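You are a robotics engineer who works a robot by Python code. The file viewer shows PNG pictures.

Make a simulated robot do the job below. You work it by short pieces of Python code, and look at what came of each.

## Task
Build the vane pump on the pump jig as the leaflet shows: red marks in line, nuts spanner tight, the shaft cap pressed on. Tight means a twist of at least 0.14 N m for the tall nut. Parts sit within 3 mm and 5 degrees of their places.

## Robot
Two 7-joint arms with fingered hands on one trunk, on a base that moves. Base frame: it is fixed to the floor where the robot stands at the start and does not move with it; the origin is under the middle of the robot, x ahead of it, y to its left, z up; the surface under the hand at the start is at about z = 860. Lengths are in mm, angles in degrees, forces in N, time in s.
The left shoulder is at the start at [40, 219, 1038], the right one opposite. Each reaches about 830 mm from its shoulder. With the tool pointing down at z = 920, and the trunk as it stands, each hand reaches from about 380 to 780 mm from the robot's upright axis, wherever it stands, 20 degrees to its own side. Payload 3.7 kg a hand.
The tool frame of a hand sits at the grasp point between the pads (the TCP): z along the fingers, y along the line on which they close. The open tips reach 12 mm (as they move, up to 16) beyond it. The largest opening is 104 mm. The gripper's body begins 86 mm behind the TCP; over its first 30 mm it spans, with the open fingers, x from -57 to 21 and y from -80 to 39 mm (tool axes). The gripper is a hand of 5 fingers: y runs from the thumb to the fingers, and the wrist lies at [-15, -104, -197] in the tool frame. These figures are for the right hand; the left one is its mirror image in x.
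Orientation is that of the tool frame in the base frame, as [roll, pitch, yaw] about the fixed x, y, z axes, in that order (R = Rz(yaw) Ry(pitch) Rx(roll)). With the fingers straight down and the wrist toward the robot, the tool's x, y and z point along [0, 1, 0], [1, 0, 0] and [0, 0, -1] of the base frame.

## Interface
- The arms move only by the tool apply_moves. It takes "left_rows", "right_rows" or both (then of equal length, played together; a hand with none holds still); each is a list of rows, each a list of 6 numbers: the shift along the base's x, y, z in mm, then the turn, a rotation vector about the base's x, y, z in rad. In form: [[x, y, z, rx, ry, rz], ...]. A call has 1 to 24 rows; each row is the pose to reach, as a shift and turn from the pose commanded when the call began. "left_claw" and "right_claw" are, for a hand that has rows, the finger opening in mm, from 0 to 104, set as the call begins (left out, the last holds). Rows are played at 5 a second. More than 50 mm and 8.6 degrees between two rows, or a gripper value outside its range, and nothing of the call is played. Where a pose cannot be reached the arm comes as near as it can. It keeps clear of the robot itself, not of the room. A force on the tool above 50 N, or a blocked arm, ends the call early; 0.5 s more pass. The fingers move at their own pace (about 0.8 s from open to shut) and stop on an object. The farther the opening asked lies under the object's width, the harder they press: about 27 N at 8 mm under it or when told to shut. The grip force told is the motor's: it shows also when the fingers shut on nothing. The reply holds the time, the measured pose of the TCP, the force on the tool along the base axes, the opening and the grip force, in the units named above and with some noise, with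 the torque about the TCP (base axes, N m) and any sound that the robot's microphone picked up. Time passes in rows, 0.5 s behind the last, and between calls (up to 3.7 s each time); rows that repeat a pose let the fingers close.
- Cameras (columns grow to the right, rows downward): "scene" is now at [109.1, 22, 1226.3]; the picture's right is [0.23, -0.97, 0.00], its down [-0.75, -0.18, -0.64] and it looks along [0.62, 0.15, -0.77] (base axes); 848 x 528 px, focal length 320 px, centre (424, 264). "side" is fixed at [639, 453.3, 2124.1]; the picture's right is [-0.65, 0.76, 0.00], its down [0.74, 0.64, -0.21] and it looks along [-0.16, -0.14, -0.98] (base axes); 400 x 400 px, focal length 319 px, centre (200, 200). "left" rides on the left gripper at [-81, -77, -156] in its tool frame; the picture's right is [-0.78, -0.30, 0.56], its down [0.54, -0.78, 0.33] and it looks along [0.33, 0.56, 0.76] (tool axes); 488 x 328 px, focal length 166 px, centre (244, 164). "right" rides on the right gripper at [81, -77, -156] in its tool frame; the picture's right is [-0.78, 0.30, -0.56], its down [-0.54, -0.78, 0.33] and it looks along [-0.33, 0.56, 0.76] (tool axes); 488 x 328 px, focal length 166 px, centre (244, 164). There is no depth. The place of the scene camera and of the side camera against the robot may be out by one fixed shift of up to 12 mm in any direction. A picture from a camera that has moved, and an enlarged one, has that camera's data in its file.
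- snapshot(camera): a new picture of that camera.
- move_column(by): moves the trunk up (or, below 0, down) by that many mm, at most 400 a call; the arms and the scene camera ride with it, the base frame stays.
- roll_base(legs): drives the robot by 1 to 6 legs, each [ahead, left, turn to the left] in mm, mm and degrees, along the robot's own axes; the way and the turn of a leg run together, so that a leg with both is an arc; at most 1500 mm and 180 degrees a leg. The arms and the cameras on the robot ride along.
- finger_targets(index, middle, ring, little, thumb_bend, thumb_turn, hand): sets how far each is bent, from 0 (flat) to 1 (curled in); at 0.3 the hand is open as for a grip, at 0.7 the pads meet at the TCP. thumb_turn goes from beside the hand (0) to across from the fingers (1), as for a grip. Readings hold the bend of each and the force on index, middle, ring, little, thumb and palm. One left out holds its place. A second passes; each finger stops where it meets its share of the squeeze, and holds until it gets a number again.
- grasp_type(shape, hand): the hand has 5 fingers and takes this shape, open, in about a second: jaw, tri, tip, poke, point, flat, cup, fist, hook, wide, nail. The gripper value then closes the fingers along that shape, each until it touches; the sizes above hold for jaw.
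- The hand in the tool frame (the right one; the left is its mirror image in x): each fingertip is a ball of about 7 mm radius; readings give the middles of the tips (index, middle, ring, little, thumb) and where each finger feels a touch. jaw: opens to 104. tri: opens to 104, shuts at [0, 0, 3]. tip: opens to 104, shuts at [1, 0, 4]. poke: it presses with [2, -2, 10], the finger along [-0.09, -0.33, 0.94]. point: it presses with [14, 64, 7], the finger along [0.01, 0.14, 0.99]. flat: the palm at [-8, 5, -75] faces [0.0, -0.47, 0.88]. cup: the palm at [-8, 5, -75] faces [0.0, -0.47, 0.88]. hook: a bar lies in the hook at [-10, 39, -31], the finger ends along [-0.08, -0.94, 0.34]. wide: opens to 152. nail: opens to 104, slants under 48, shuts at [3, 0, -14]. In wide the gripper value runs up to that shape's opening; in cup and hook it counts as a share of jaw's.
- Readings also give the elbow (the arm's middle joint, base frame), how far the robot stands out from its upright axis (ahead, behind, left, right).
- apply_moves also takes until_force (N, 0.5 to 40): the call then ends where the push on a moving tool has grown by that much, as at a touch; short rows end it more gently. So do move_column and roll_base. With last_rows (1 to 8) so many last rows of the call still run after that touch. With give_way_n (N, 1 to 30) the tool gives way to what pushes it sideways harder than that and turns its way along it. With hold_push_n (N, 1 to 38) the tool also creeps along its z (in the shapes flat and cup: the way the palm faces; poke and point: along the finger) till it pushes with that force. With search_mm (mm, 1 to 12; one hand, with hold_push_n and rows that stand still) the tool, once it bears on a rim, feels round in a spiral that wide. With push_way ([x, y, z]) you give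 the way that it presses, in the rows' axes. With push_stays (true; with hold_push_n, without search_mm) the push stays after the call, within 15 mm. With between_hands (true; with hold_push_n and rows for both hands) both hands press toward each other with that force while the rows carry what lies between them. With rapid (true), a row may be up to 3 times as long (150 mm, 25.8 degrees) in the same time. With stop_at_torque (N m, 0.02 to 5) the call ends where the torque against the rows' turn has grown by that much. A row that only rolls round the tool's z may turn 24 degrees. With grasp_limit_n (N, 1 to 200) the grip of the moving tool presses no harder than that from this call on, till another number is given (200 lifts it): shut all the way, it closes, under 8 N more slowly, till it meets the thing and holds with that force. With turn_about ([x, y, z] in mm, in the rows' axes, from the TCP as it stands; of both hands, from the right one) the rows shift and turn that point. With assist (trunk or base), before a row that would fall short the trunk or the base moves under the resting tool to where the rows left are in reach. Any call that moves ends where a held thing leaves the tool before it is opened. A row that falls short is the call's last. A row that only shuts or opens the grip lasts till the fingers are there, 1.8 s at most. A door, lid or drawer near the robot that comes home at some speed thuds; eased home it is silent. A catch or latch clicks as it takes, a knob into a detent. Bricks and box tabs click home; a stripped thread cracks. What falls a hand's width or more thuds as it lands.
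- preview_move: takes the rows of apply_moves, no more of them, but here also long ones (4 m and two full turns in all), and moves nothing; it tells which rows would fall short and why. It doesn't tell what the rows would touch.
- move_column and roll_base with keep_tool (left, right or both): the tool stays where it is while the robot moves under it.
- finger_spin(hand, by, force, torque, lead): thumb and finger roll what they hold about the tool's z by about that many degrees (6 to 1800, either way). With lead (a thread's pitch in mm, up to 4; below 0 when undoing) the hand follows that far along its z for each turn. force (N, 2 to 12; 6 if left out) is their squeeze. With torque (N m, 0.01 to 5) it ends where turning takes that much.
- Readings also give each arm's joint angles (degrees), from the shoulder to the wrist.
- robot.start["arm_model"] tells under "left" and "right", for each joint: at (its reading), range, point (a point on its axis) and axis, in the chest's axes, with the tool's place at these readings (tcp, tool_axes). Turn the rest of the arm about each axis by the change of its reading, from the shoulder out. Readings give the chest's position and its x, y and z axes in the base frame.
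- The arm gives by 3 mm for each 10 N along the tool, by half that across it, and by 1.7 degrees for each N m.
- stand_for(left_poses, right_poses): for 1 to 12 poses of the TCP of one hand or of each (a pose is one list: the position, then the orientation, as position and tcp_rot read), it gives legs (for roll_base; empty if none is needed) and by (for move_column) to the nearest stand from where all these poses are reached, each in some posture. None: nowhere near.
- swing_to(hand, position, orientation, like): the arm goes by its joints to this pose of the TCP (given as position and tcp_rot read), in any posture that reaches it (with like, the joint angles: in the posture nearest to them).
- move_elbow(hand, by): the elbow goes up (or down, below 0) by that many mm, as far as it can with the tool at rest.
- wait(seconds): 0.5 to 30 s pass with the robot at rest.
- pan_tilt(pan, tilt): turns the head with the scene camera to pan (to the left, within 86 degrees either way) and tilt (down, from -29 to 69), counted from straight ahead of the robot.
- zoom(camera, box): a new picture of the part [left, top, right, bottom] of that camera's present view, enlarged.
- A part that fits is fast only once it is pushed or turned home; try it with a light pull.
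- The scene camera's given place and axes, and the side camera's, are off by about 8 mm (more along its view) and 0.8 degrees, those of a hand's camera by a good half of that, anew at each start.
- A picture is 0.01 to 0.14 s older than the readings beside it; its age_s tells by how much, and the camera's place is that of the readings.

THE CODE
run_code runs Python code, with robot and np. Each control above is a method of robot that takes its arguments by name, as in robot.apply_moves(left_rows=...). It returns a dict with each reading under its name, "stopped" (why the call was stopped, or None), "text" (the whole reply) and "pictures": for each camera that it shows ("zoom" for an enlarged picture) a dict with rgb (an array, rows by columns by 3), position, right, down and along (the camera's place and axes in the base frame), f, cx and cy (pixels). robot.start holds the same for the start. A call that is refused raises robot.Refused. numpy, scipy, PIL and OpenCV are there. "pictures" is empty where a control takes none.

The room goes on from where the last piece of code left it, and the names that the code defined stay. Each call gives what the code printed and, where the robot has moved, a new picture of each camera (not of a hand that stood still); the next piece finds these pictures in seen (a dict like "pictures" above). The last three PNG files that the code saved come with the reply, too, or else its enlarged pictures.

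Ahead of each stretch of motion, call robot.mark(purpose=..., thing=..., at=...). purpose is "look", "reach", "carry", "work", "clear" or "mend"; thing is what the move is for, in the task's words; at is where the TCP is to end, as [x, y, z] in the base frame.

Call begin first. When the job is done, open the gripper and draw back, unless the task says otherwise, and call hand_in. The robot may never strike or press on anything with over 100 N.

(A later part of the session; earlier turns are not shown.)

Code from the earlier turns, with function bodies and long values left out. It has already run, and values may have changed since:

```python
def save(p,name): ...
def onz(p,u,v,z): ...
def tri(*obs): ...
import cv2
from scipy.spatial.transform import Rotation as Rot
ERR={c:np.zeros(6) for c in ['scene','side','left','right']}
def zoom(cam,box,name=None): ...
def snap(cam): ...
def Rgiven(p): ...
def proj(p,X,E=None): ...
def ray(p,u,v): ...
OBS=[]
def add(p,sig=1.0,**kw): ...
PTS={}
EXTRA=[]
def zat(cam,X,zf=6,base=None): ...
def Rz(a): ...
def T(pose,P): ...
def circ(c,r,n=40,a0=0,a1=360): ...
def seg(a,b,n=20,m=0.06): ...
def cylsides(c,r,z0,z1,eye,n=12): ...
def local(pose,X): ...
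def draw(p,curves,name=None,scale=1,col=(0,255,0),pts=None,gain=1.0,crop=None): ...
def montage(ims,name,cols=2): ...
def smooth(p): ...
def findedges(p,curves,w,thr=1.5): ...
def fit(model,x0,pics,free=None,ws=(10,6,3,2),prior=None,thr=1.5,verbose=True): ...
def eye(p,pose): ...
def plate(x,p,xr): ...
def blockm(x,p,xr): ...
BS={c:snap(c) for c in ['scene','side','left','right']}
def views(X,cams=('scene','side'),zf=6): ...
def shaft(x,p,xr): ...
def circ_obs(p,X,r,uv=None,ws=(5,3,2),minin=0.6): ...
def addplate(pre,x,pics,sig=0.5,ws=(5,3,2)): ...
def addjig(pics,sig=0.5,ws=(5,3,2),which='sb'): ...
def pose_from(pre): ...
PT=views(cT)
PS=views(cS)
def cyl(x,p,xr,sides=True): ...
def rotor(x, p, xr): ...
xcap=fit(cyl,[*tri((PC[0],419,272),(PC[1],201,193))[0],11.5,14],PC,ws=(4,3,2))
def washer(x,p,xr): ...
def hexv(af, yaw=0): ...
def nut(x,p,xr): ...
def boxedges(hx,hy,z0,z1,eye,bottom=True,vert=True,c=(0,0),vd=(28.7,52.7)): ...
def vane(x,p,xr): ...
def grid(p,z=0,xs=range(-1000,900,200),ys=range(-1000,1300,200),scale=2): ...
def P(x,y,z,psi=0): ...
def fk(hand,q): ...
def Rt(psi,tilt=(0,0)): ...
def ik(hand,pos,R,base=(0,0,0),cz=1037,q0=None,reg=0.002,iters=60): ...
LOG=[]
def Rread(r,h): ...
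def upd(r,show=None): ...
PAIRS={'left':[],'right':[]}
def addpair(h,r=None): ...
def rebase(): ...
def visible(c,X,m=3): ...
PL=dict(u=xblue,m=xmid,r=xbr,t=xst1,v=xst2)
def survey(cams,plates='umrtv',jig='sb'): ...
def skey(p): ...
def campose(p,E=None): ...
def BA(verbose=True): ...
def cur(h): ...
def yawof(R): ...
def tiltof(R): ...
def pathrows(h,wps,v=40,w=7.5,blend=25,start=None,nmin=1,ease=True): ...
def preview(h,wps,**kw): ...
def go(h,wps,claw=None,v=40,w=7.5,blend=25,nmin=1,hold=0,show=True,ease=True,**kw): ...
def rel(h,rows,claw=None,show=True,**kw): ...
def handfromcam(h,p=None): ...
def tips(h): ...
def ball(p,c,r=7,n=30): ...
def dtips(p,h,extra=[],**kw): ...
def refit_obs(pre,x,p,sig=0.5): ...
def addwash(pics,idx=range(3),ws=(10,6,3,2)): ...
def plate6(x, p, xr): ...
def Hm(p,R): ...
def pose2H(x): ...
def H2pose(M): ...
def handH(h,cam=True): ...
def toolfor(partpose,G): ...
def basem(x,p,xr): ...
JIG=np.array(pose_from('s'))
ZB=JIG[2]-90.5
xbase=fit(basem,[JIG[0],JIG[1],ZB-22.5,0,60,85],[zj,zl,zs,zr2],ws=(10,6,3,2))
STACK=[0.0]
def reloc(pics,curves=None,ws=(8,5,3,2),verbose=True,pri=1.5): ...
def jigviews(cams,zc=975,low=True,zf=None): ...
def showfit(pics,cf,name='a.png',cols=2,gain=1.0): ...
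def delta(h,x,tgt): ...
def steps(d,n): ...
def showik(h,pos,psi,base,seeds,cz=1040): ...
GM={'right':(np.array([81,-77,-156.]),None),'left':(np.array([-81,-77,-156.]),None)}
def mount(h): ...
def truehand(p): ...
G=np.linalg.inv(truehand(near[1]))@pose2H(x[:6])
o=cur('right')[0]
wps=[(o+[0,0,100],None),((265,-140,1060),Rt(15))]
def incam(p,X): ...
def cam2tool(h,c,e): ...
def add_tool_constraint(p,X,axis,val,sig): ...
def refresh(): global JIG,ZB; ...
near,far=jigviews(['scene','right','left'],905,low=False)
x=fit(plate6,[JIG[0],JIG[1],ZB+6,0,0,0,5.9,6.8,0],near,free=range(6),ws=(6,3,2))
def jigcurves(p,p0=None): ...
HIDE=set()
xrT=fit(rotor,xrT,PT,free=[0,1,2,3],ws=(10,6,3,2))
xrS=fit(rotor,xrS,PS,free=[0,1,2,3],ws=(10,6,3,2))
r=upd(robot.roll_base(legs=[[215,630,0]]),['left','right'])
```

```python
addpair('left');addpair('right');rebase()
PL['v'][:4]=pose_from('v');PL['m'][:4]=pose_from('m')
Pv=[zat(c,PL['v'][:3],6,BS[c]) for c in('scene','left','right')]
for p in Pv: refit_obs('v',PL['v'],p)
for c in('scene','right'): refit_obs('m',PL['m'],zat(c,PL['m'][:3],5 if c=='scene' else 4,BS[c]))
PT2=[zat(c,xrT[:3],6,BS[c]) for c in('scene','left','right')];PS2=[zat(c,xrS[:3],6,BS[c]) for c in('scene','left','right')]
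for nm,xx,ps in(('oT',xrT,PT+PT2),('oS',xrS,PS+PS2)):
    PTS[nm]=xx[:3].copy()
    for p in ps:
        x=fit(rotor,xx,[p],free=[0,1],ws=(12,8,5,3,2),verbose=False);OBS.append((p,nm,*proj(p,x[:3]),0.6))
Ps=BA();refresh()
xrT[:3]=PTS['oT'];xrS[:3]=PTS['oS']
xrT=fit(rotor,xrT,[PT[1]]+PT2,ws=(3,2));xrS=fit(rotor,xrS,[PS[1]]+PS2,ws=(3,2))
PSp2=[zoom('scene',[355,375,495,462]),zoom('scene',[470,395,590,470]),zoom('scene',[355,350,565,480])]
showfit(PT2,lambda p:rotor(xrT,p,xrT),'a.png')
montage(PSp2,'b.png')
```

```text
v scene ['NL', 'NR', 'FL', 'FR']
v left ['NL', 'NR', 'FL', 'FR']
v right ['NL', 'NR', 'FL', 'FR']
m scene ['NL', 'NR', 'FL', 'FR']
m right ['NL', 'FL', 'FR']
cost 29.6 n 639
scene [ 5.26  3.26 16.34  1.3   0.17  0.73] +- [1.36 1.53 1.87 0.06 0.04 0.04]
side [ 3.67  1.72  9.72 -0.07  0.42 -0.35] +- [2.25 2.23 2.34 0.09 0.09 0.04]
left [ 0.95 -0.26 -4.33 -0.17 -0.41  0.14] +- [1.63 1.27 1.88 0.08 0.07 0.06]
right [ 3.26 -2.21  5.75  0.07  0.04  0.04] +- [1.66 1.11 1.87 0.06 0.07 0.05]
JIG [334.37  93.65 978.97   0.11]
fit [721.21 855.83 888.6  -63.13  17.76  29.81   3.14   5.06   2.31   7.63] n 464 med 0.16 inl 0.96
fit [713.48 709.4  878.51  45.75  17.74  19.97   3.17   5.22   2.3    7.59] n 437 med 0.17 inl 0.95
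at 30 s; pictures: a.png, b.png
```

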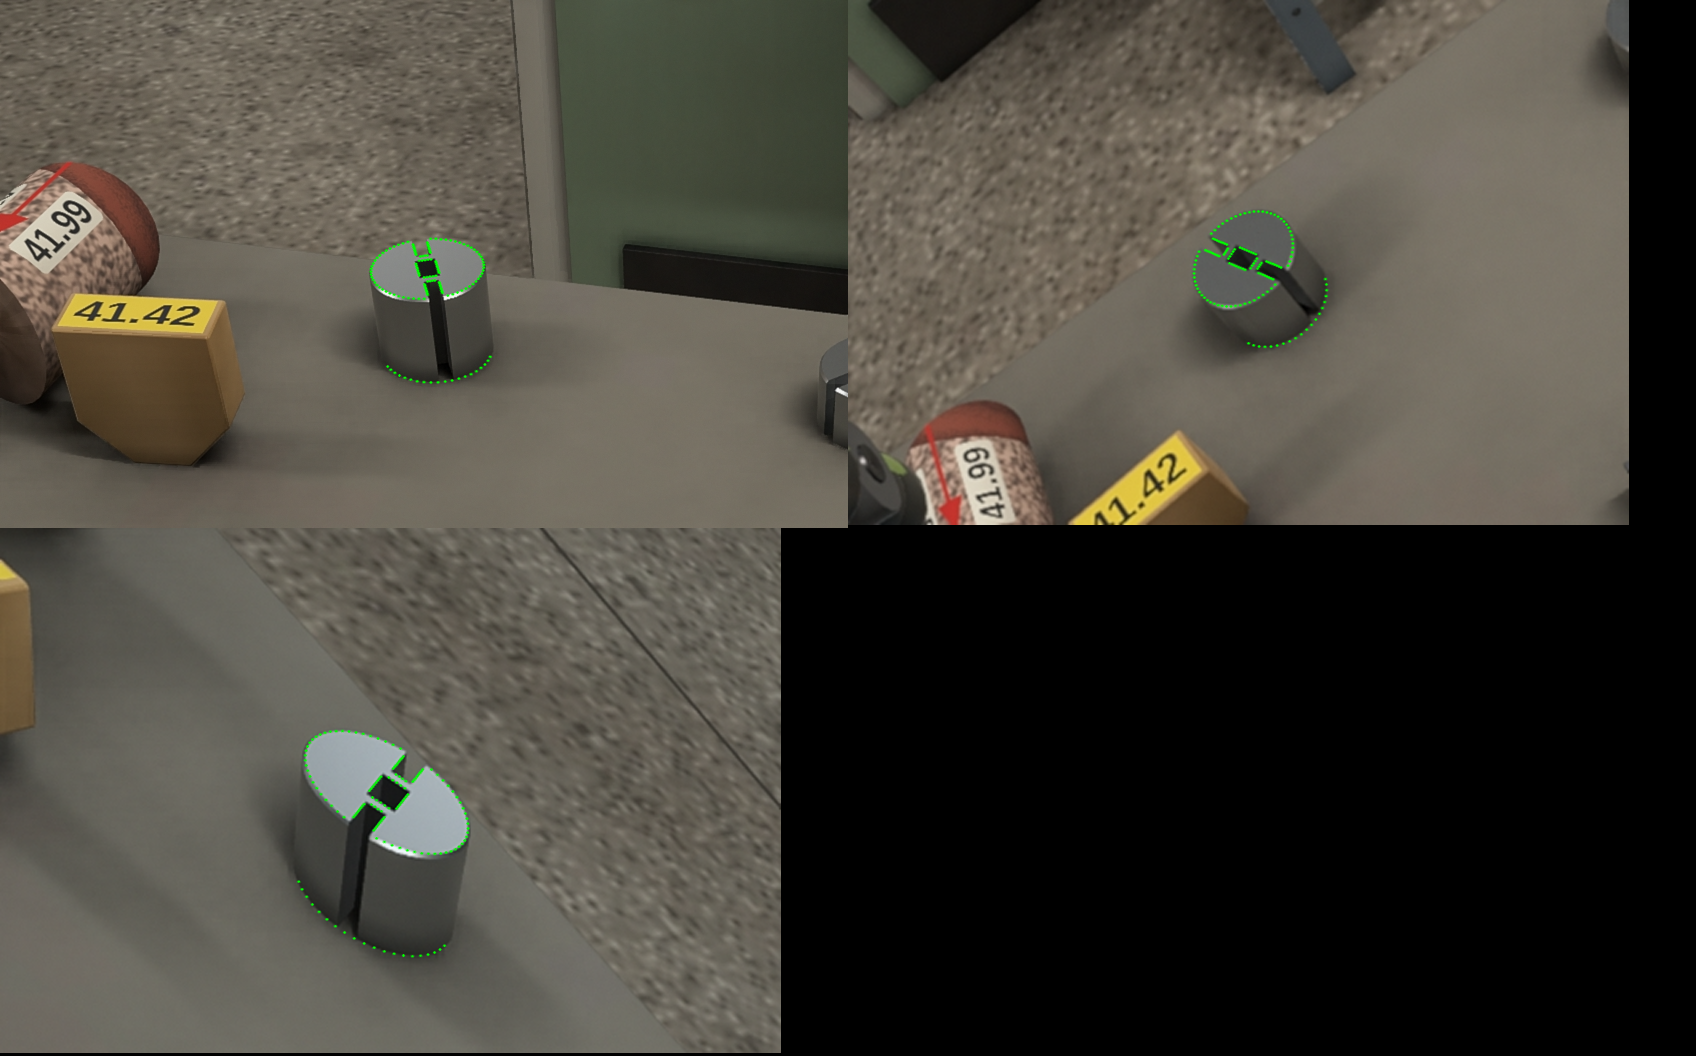

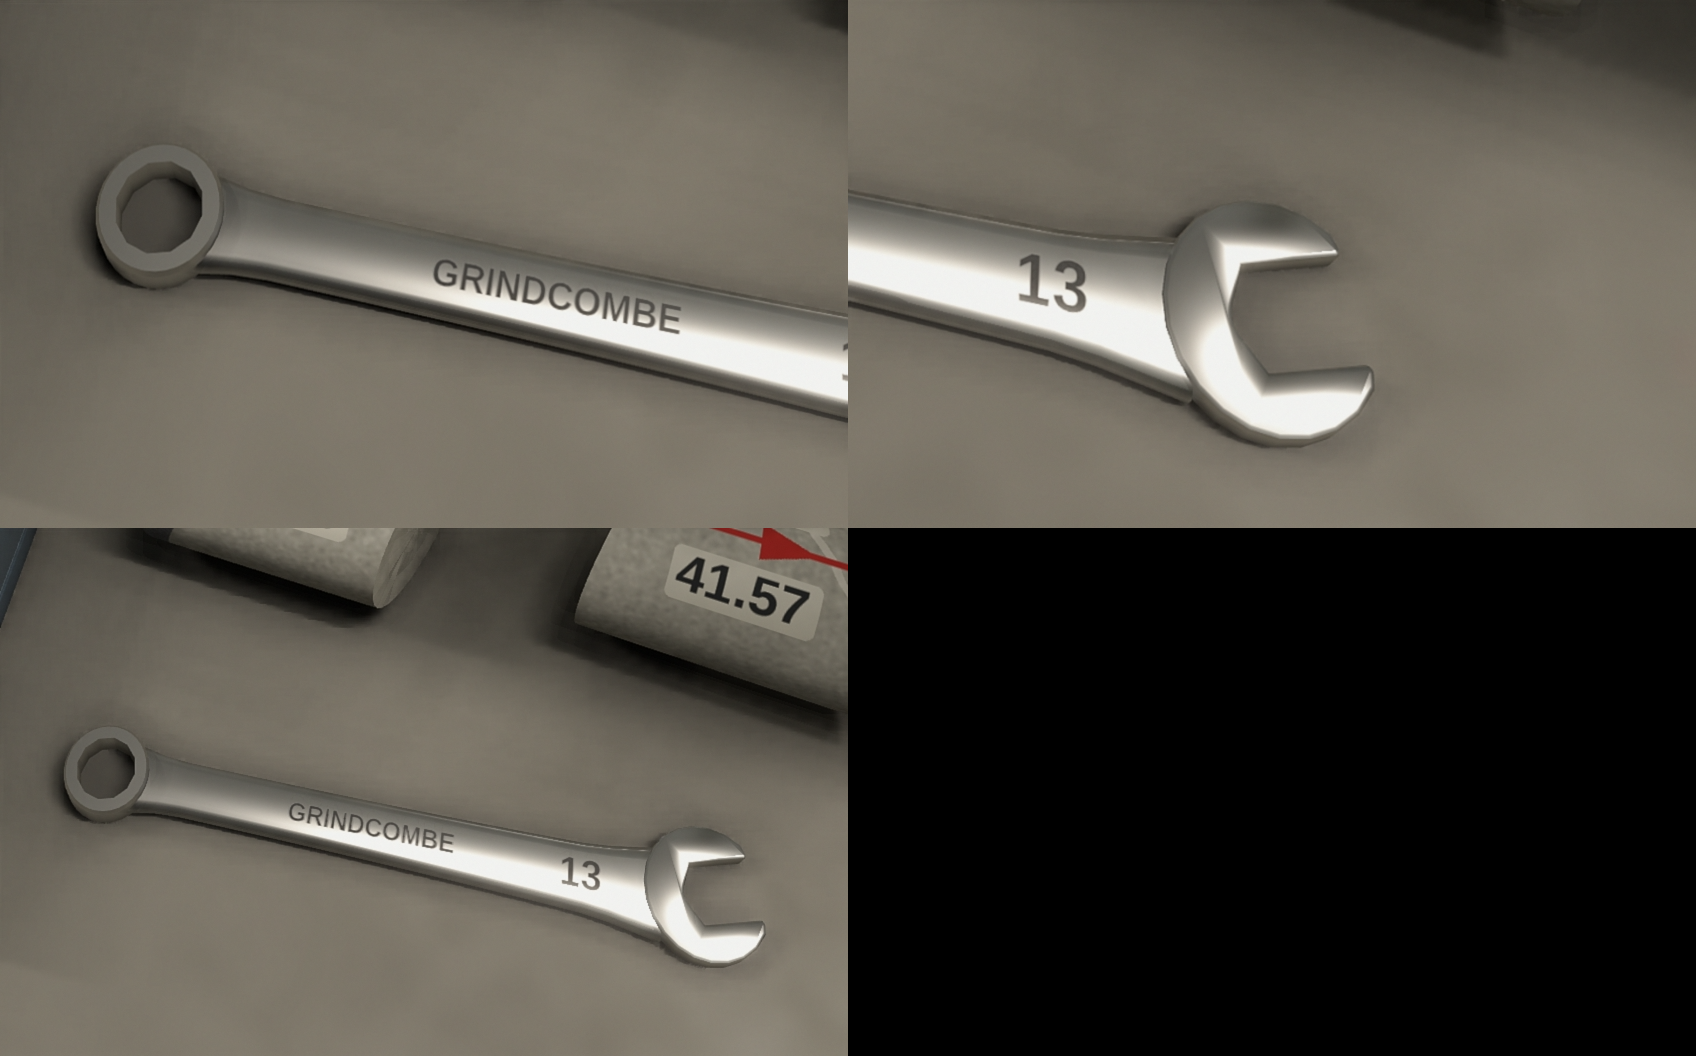

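```python
PSp3=[zat('right',[290,560,862],4,BS['right']),zat('left',[290,720,862],4,BS['left'])]
PC2=[zat(c,xcap[:3],6,BS[c]) for c in('scene','left','right')]
print('block',onz(PT2[0],225,303,900),onz(PT2[0],200,462,858.7),'core',onz(PT2[0],155,230,882))
base=(83.8,629.7,0.2)
q,e,m,el=ik('left',(721,856,975),Rt(-60),base,1038,[90,40,-80,100,60,-80,57]);print(q,e,m,el)
print(ik('left',(721,856,882),Rt(-60),base,1038,q))
r=upd(robot.swing_to(hand='left',position=[721,856,975],orientation=[180,0,30],like=[float(a) for a in q]),['left']);print(r['left_joint angles'],r['chest position'],r['clock']);addpair('left')
```

```text
block [671.43 901.53 900.  ] [647.8  908.67 858.7 ] core [735.28 955.76 882.  ]
[ 94.82  28.99 -65.13  42.72  99.29 -85.52 -44.75] 3.1154399789099477e-13 29.48435659214242 [ 406.3   987.07 1071.43]
(array([ 82.68,  32.23, -61.68,  50.59,  95.52, -78.14, -45.41]), np.float64(1.9275376771484916e-13), np.float64(36.861133332749404), array([ 398.4 , 1003.51, 1013.08]))
left pos [721.9, 855.7, 975.8] rot [180.0, 0.1, 30.0] F [-0.7, -0.7, 0.7] Tq [-0.02, -0.02, 0.03] w 103.7 gf 0.1 ff [0.0, 0.0, 0.0, 0.0, 0.0, 0.0]
[94.9, 28.4, -61.9, 41.7, 96.7, -87.5, -44.8] [84.7, 628.1, 1031.1] 35.0
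at 35 s; pictures: scene, left, side, 272_zoom.png, 273_zoom.png, 274_zoom.png
```

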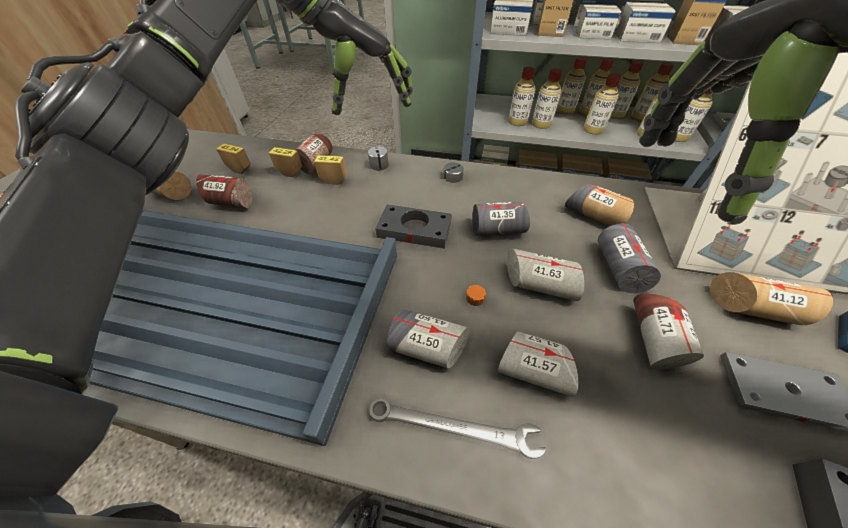

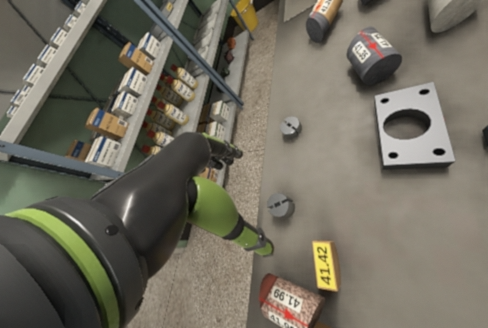

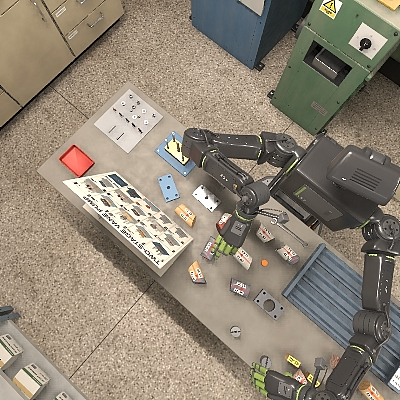

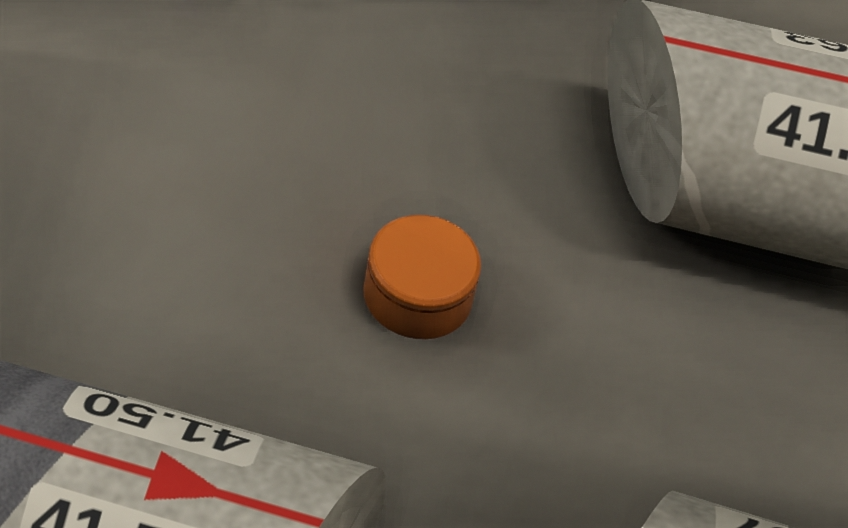

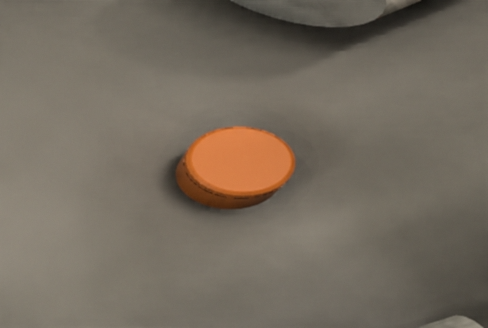

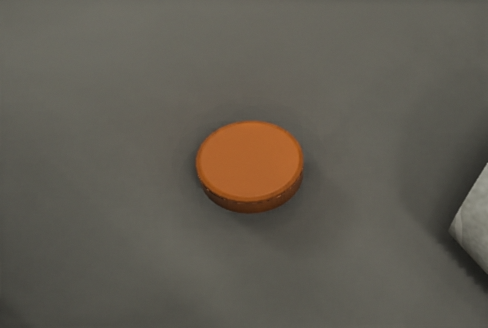

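```python
rebase();PL['v'][:4]=pose_from('v')
refit_obs('v',PL['v'],zat('left',PL['v'][:3],3.5,BS['left']))
refit_obs('v',PL['v'],zat('scene',PL['v'][:3],6,BS['scene']))
PT3=[zat(c,xrT[:3],6,BS[c]) for c in('left','scene')];PS3=[zat(c,xrS[:3],6,BS[c]) for c in('left','scene')]
for nm,xx,ps in(('oT',xrT,PT3),('oS',xrS,PS3)):
    for p in ps:
        x=fit(rotor,xx,[p],free=[0,1],ws=(16,12,8,5,3,2));OBS.append((p,nm,*proj(p,x[:3]),0.6))
Ps=BA();refresh()
xrT[:3]=PTS['oT'];xrS[:3]=PTS['oS']
xrT=fit(rotor,xrT,PT3+PT2,ws=(3,2));xrS=fit(rotor,xrS,PS3+PS2,ws=(3,2))
H=truehand(PT3[0]);print(H[:3,3],yawof(H[:3,:3]),tiltof(H[:3,:3]))
montage([dtips(PT3[1],'left',rotor(xrT,PT3[1],xrT)),draw(PT3[0],rotor(xrT,PT3[0],xrT),scale=1.6)],'a.png')
```

```text
v left ['NL', 'NR', 'FL', 'FR']
v scene ['NL', 'NR', 'FL', 'FR']
fit [718.64 855.21 888.6  -63.13  17.76  29.81   3.14   5.06   2.31   7.63] n 96 med 0.25 inl 0.91
fit [720.18 855.41 888.6  -63.13  17.76  29.81   3.14   5.06   2.31   7.63] n 124 med 0.14 inl 1.0
fit [710.77 709.54 878.51  45.75  17.74  19.97   3.17   5.22   2.3    7.59] n 106 med 0.21 inl 0.98
fit [712.45 709.11 878.51  45.75  17.74  19.97   3.17   5.22   2.3    7.59] n 121 med 0.09 inl 0.96
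cost 33.8 n 675
scene [ 4.46  3.46 15.88  1.26  0.16  0.71] +- [0.73 1.5  1.81 0.06 0.04 0.04]
side [ 4.96  2.72 10.27 -0.01  0.42 -0.39] +- [1.93 1.99 2.28 0.08 0.09 0.04]
left [ 0.24  0.66 -4.63 -0.21 -0.37  0.12] +- [1.35 0.98 1.78 0.07 0.06 0.06]
right [ 2.55 -2.36  5.14  0.06  0.01 -0.  ] +- [1.36 0.9  1.78 0.06 0.06 0.05]
JIG [333.57  94.41 979.07   0.15]
fit [719.58 856.36 888.41 -63.17  17.72  29.78   3.15   5.13   2.3    7.62] n 563 med 0.15 inl 0.96
fit [711.89 710.09 878.38  45.82  17.68  19.95   3.16   5.18   2.28   7.6 ] n 530 med 0.15 inl 0.95
[720.83 856.34 974.17] -59.8994085185042 [-0.09  0.15]
at 35 s; pictures: a.png
```

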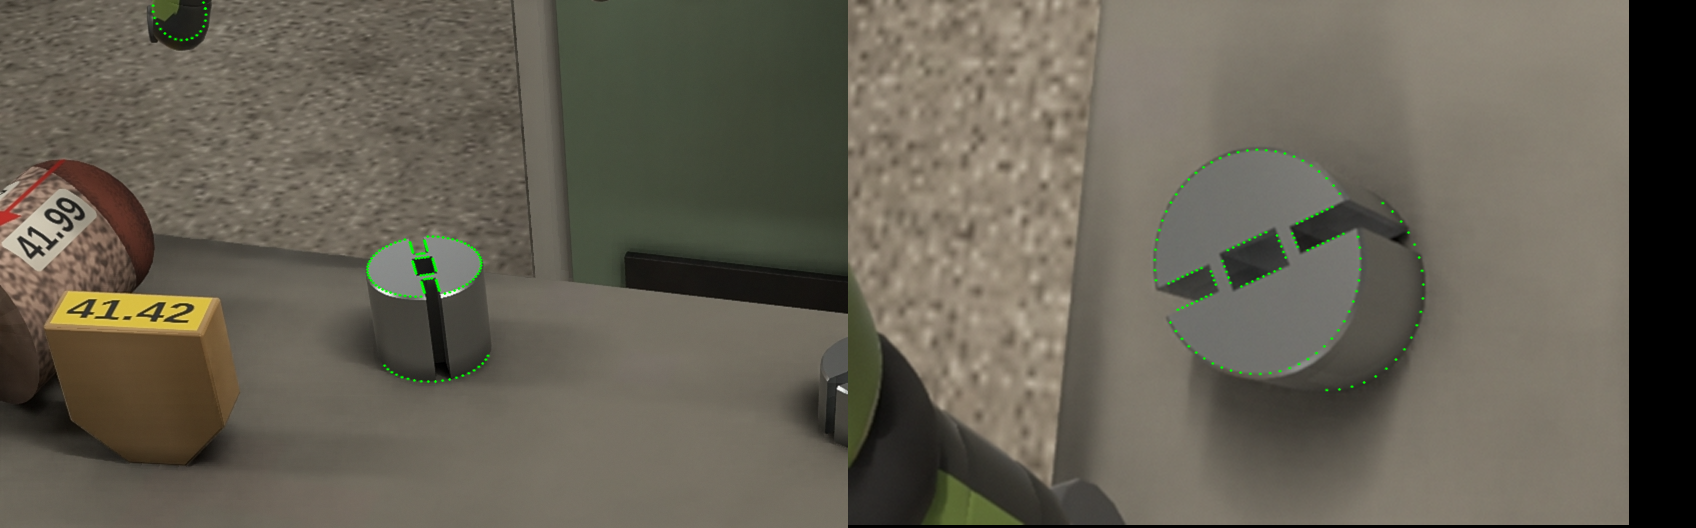

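```python
def goto_from(h,H,wps,claw=None,hold=0,v=40,w=7.5,blend=25,ease=True,nmin=1,**kw):
    rows=pathrows(h,wps,v,w,blend,start=(H[:3,3],H[:3,:3]),ease=ease,nmin=nmin);rows+=[rows[-1]]*hold
    assert len(rows)<=24,len(rows)
    return rel(h,rows,claw=claw,**kw)
R=Rt(-60);p=np.r_[xrT[:2],881]-R@[1,1,0]
r=goto_from('left',H,[(p+[0,0,40],R),(p,R)],claw=56,v=18,hold=1);print(r['left_fingertips'])
rebase();a=zat('left',xrT[:3],3.5,BS['left']);b=zat('scene',xrT[:3],6,BS['scene'])
montage([dtips(a,'left',rotor(xrT,a,xrT),scale=1.6),dtips(b,'left',rotor(xrT,b,xrT))],'a.png')
```

```text
left pos [717.5, 856.5, 881.5] rot [180.0, 0.0, 30.0] F [0.3, 0.4, 1.2] Tq [0.0, 0.02, 0.01] w 54.9 gf 0.0 ff [0.0, 0.0, 0.1, 0.0, 0.1, 0.1]
left joints allow a turn about the tool's z of: [20.0, -160.0]
[[-5.8, 34.6, 4.1], [10.6, 35.1, 4.4], [27.2, 36.1, -0.6], [42.2, 37.0, -12.0], [0.2, -36.2, 3.2]]
at 37 s; pictures: scene, left, side, a.png
```

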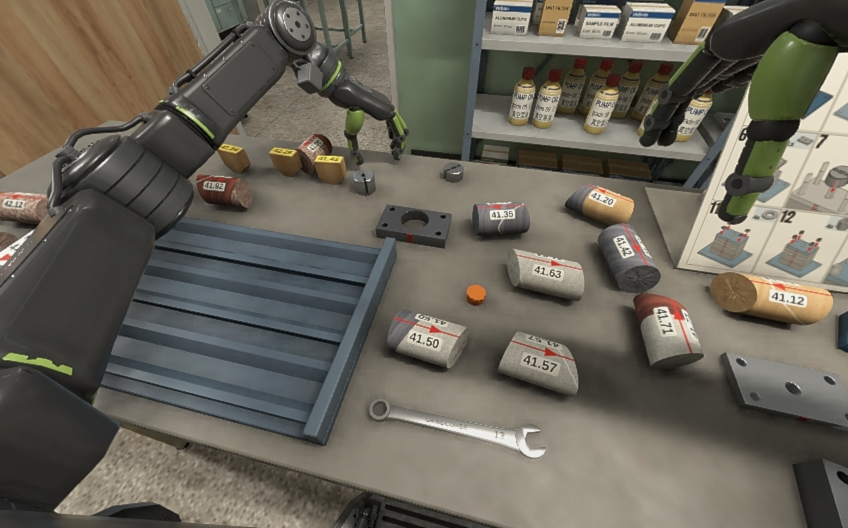

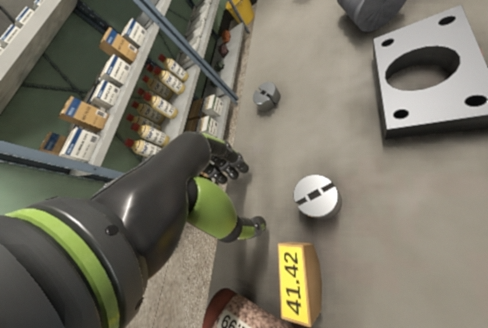

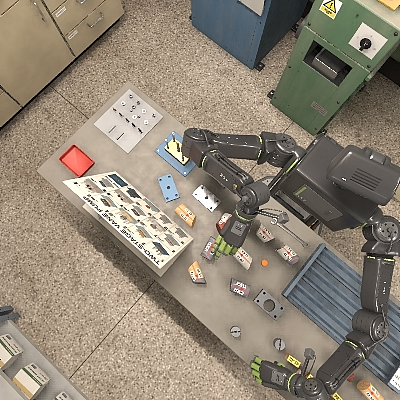

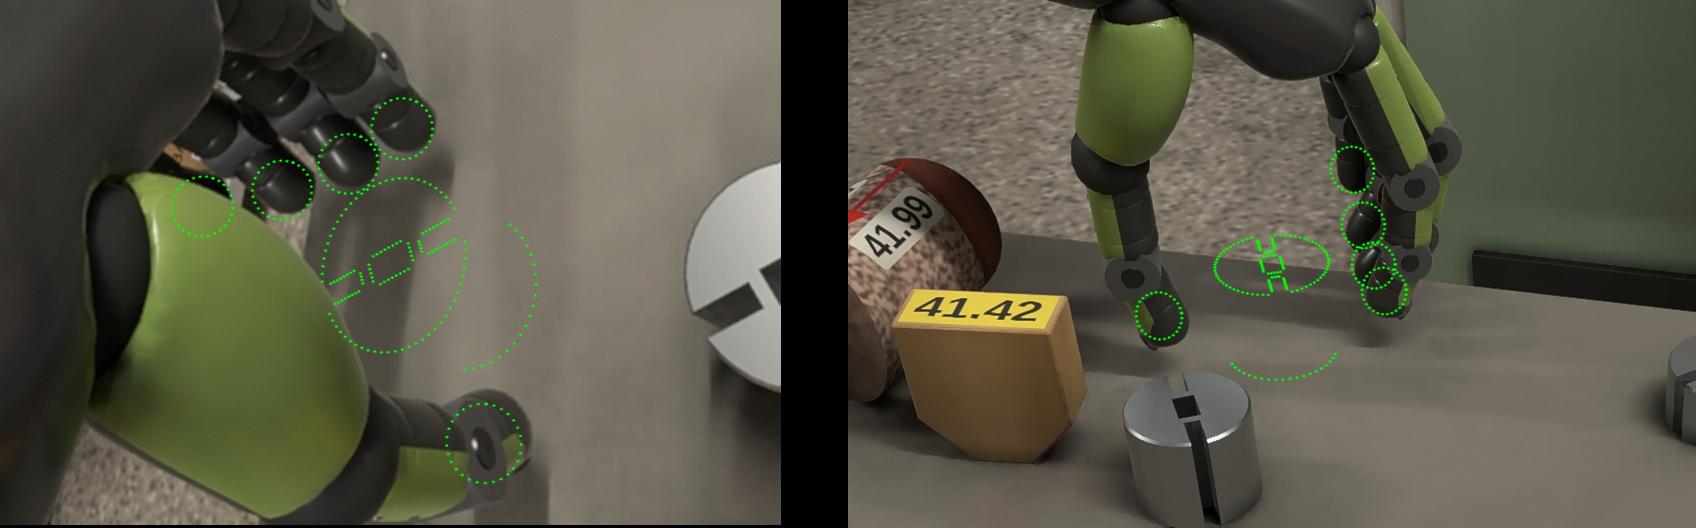

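```python
print(LOG[-1]['text'][-400:])
c=onz(b,338,408,888.4);print(c)
PT4=[zat(k,c,6 if k!='left' else 4,BS[k]) for k in('left','scene','right','side')]
x=xrT.copy();x[:3]=c
x=fit(rotor,x,PT4[:3],free=[0,1,2,3],ws=(14,10,6,3,2))
showfit(PT4,lambda p:rotor(x,p,x),'a.png')
xS=fit(rotor,xrS,[zat(k,xrS[:3],6,BS[k]) for k in('left','scene')],free=[0,1,3],ws=(8,5,3,2))
```

```text
119.4, 91.0, -97.8, 58.6]
right_elbow: [333.3, 189.2, 1125.7]
left joints allow a turn about the tool's z of: [20.0, -160.0]
trunk travel left (down, up): [-269.0, 202.0]
robot x, y, heading: [80.9, 625.5, 0.3]
stands out: [705.0, 411.0, 452.0, 511.0]
chest position: [84.7, 628.1, 1031.1]
chest axes: [[1.0, 0.001, -0.002], [-0.001, 1.0, -0.0001], [0.002, 0.0001, 1.0]]
head pan, tilt: [13.4, 50.5]
[640.29 856.01 888.4 ]
fit [640.37 855.86 888.74 -59.41  17.72  29.78   3.15   5.13   2.3    7.62] n 204 med 0.38 inl 0.87
fit [711.85 709.89 878.38  46.06  17.68  19.95   3.16   5.18   2.28   7.6 ] n 164 med 0.31 inl 0.91
at 37 s; pictures: a.png
```

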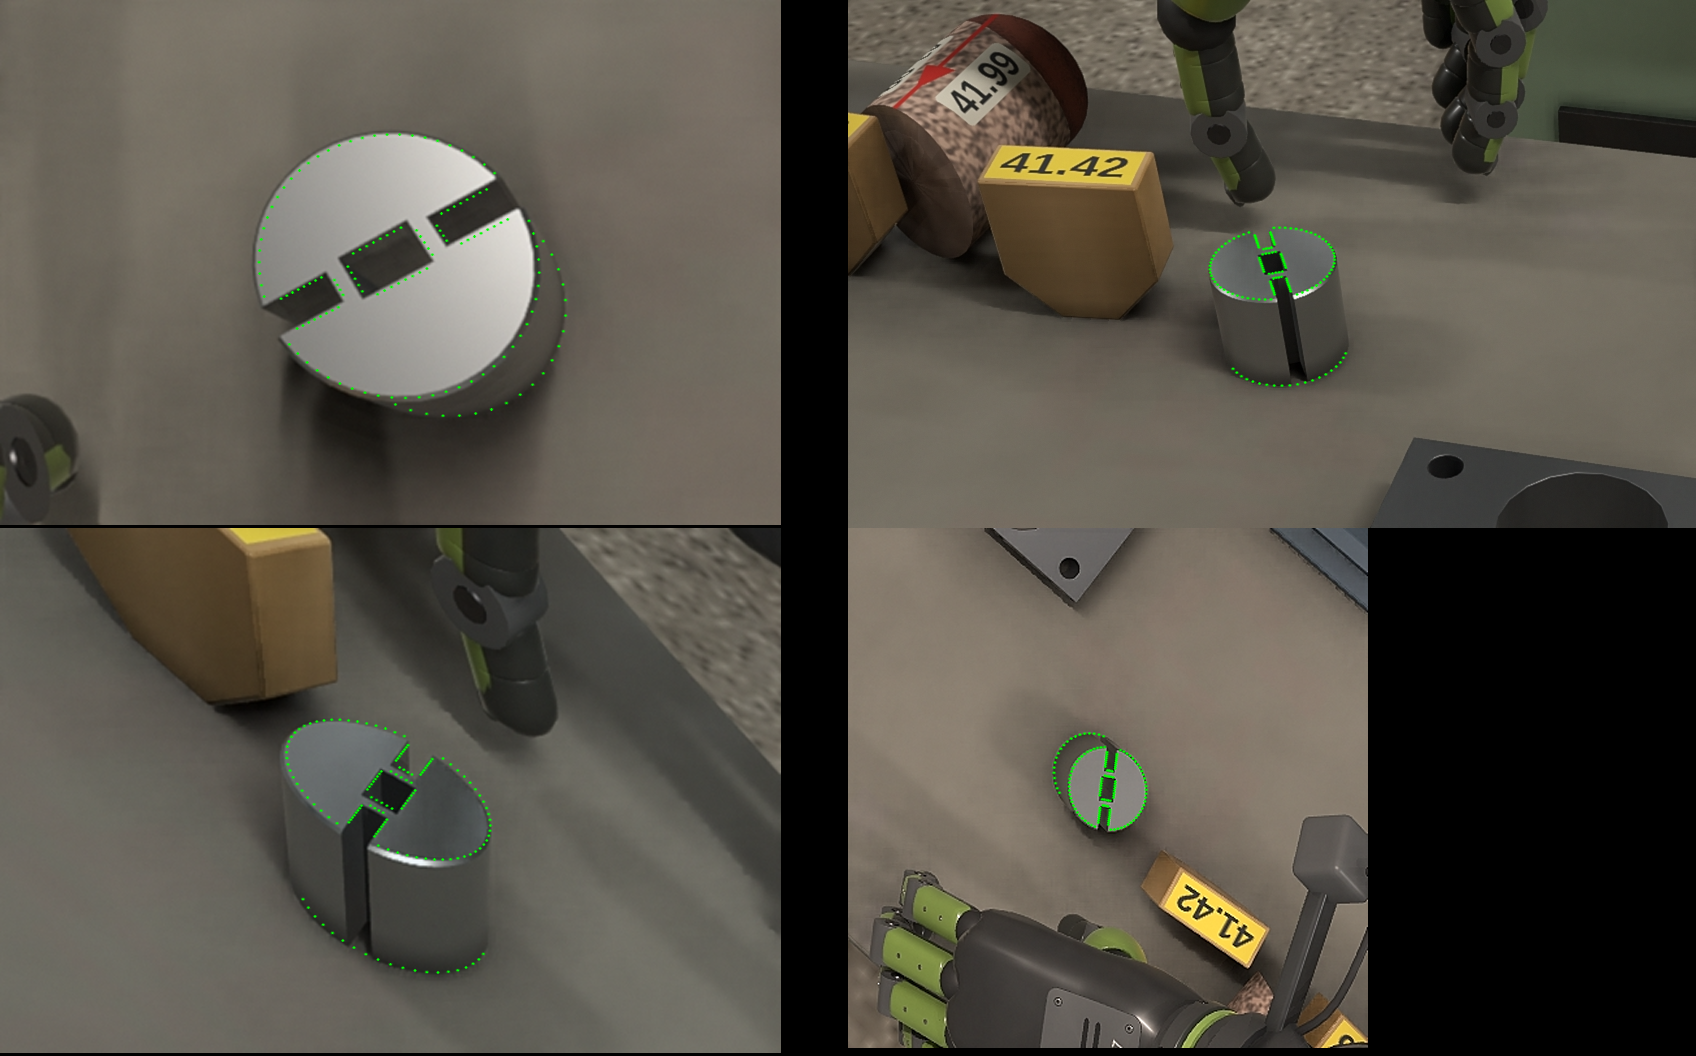

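```python
print([onz(PT4[3],(u-848)/1.3,(v-528)/1.3,900) for u,v in[(1178,866),(1270,925),(1250,968),(1160,905)]])
xrT[:4]=x[:4];H=truehand(PT4[0]);print(H[:3,3])
R=Rt(-57);p=np.r_[xrT[:2],881]-R@[1,1,0]
robot.mark(purpose='mend',thing='tall rotor',at=[float(a) for a in p])
o=H[:3,3]
r=goto_from('left',H,[(o+[0,0,50],None),(p+[0,0,50],R),(p,R)],v=22,blend=18,hold=1);addpair('left')
rebase();a=zat('left',xrT[:3],3.5,BS['left']);b=zat('scene',xrT[:3],6,BS['scene'])
montage([dtips(a,'left',rotor(xrT,a,xrT),scale=1.6),dtips(b,'left',rotor(xrT,b,xrT))],'a.png')
```

```text
[array([645.29, 896.5 , 900.  ]), array([637.58, 942.94, 900.  ]), array([657.68, 946.93, 900.  ]), array([663.54, 900.32, 900.  ])]
[717.24 855.38 881.5 ]
left pos [639.4, 857.8, 881.5] rot [179.9, -0.2, 33.1] F [0.0, 0.0, 0.4] Tq [0.01, 0.01, -0.03] w 54.9 gf 0.1 ff [0.0, 0.1, 0.0, 0.1, 0.1, 0.0]
left joints allow a turn about the tool's z of: [70.0, -200.0]
at 39 s; pictures: scene, left, side, a.png
```

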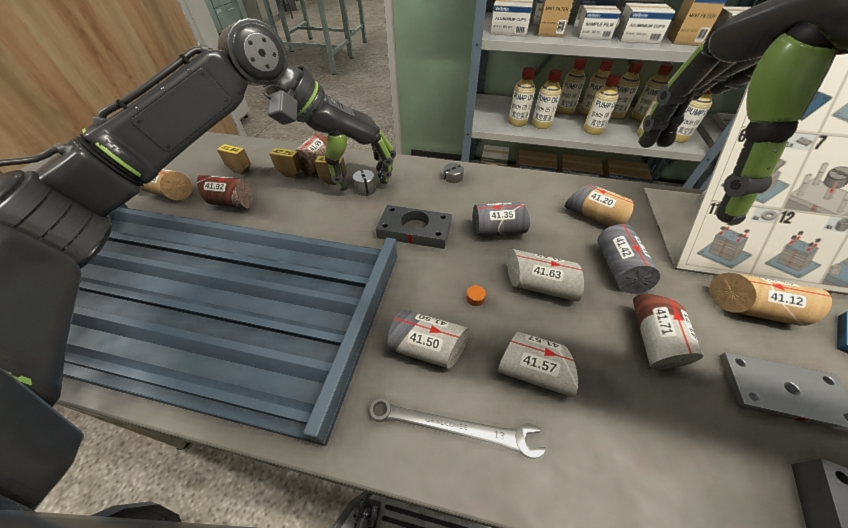

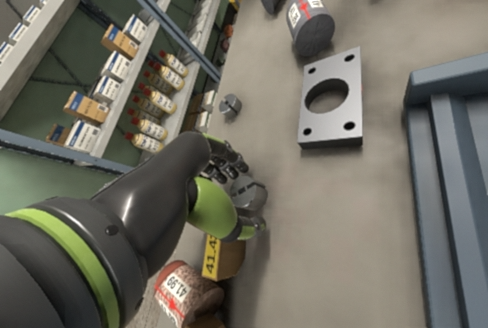

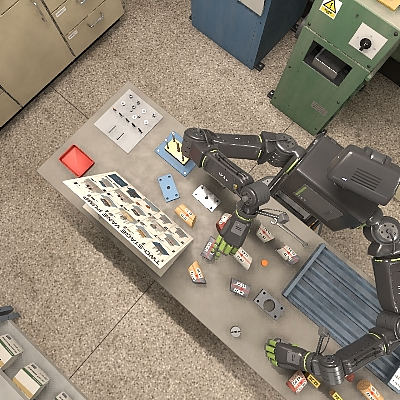

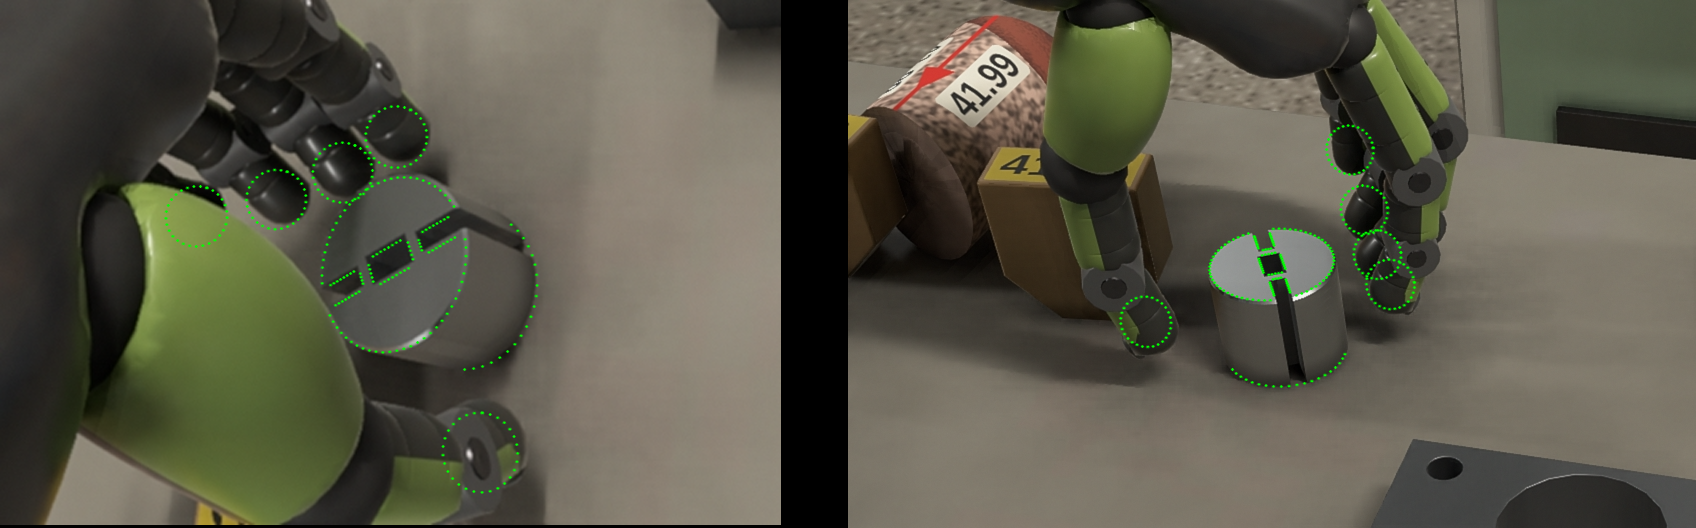

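```python
robot.mark(purpose='reach',thing='tall rotor',at=[float(a) for a in p])
r=upd(robot.finger_targets(index=0.7,middle=0.7,thumb_bend=0.7,ring=0.15,little=0.12,hand='left'),['left']);print(r['left_fingertips'],r.get('left_touch'),r['left_bend'])
def rotor6(x,p,xr):
    r,h=17.72,x[6];hx,hy,sw,si=3.17,5.17,2.3,7.6;e=eye(p,xr[:6]);a=np.degrees(np.arctan2(e[1],e[0]))
    cs=[circ((0,0,0),r,30,-78,78),circ((0,0,0),r,30,102,258),circ((0,0,-h),r,24,a-70,a+70)]
    cs+=cylsides((0,0),r+0.2,-h,0,e,12)
    cs+=[seg((s*hx,-hy,0),(s*hx,hy,0),10,.15) for s in(-1,1)]+[seg((-hx,s*hy,0),(hx,s*hy,0),6,.2) for s in(-1,1)]
    for t in(-1,1):
        cs+=[seg((s*sw,t*si,0),(s*sw,t*(r-1),0),10,.15) for s in(-1,1)]+[seg((-sw,t*si,0),(sw,t*si,0),4,.25)]
        if t*e[1]>0.35*np.hypot(*e[:2]): cs+=[seg((s*sw,t*r,-h),(s*sw,t*r,0),12,.1) for s in(-1,1)]
    return [T(x[:6],c) for c in cs]
rebase();Pn=[zat(k,xrT[:3],6 if k!='left' else 4,BS[k]) for k in('left','scene','right')]
x=fit(rotor6,[*xrT[:4],0,0,29.7],Pn,free=range(6),ws=(12,8,5,3,2))
showfit(Pn,lambda p:rotor6(x,p,x))
```

```text
left pos [638.8, 858.0, 883.4] rot [179.7, -0.4, 33.0] F [0.8, 0.4, 3.1] Tq [-0.13, -0.1, 0.03] w 30.0 gf 15.8 ff [6.5, 9.3, 0.0, 0.1, 16.2, 0.0]
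[[-8.6, 31.7, 7.6], [12.8, 30.8, 10.2], [30.4, 75.7, -6.7], [46.6, 61.6, -21.9], [-1.1, -11.8, 4.5]] [[-6.8, 27.5, 5.4], [10.0, 26.3, 10.3], None, None, [-0.6, -6.7, 5.1]] [0.47, 0.49, 0.18, 0.23, 0.75, 1.0]
fit [640.35 856.25 889.04 -60.1   -1.33  -1.33  29.7 ] n 63 med 0.44 inl 0.84
at 41 s; pictures: scene, left, side, a.png
```

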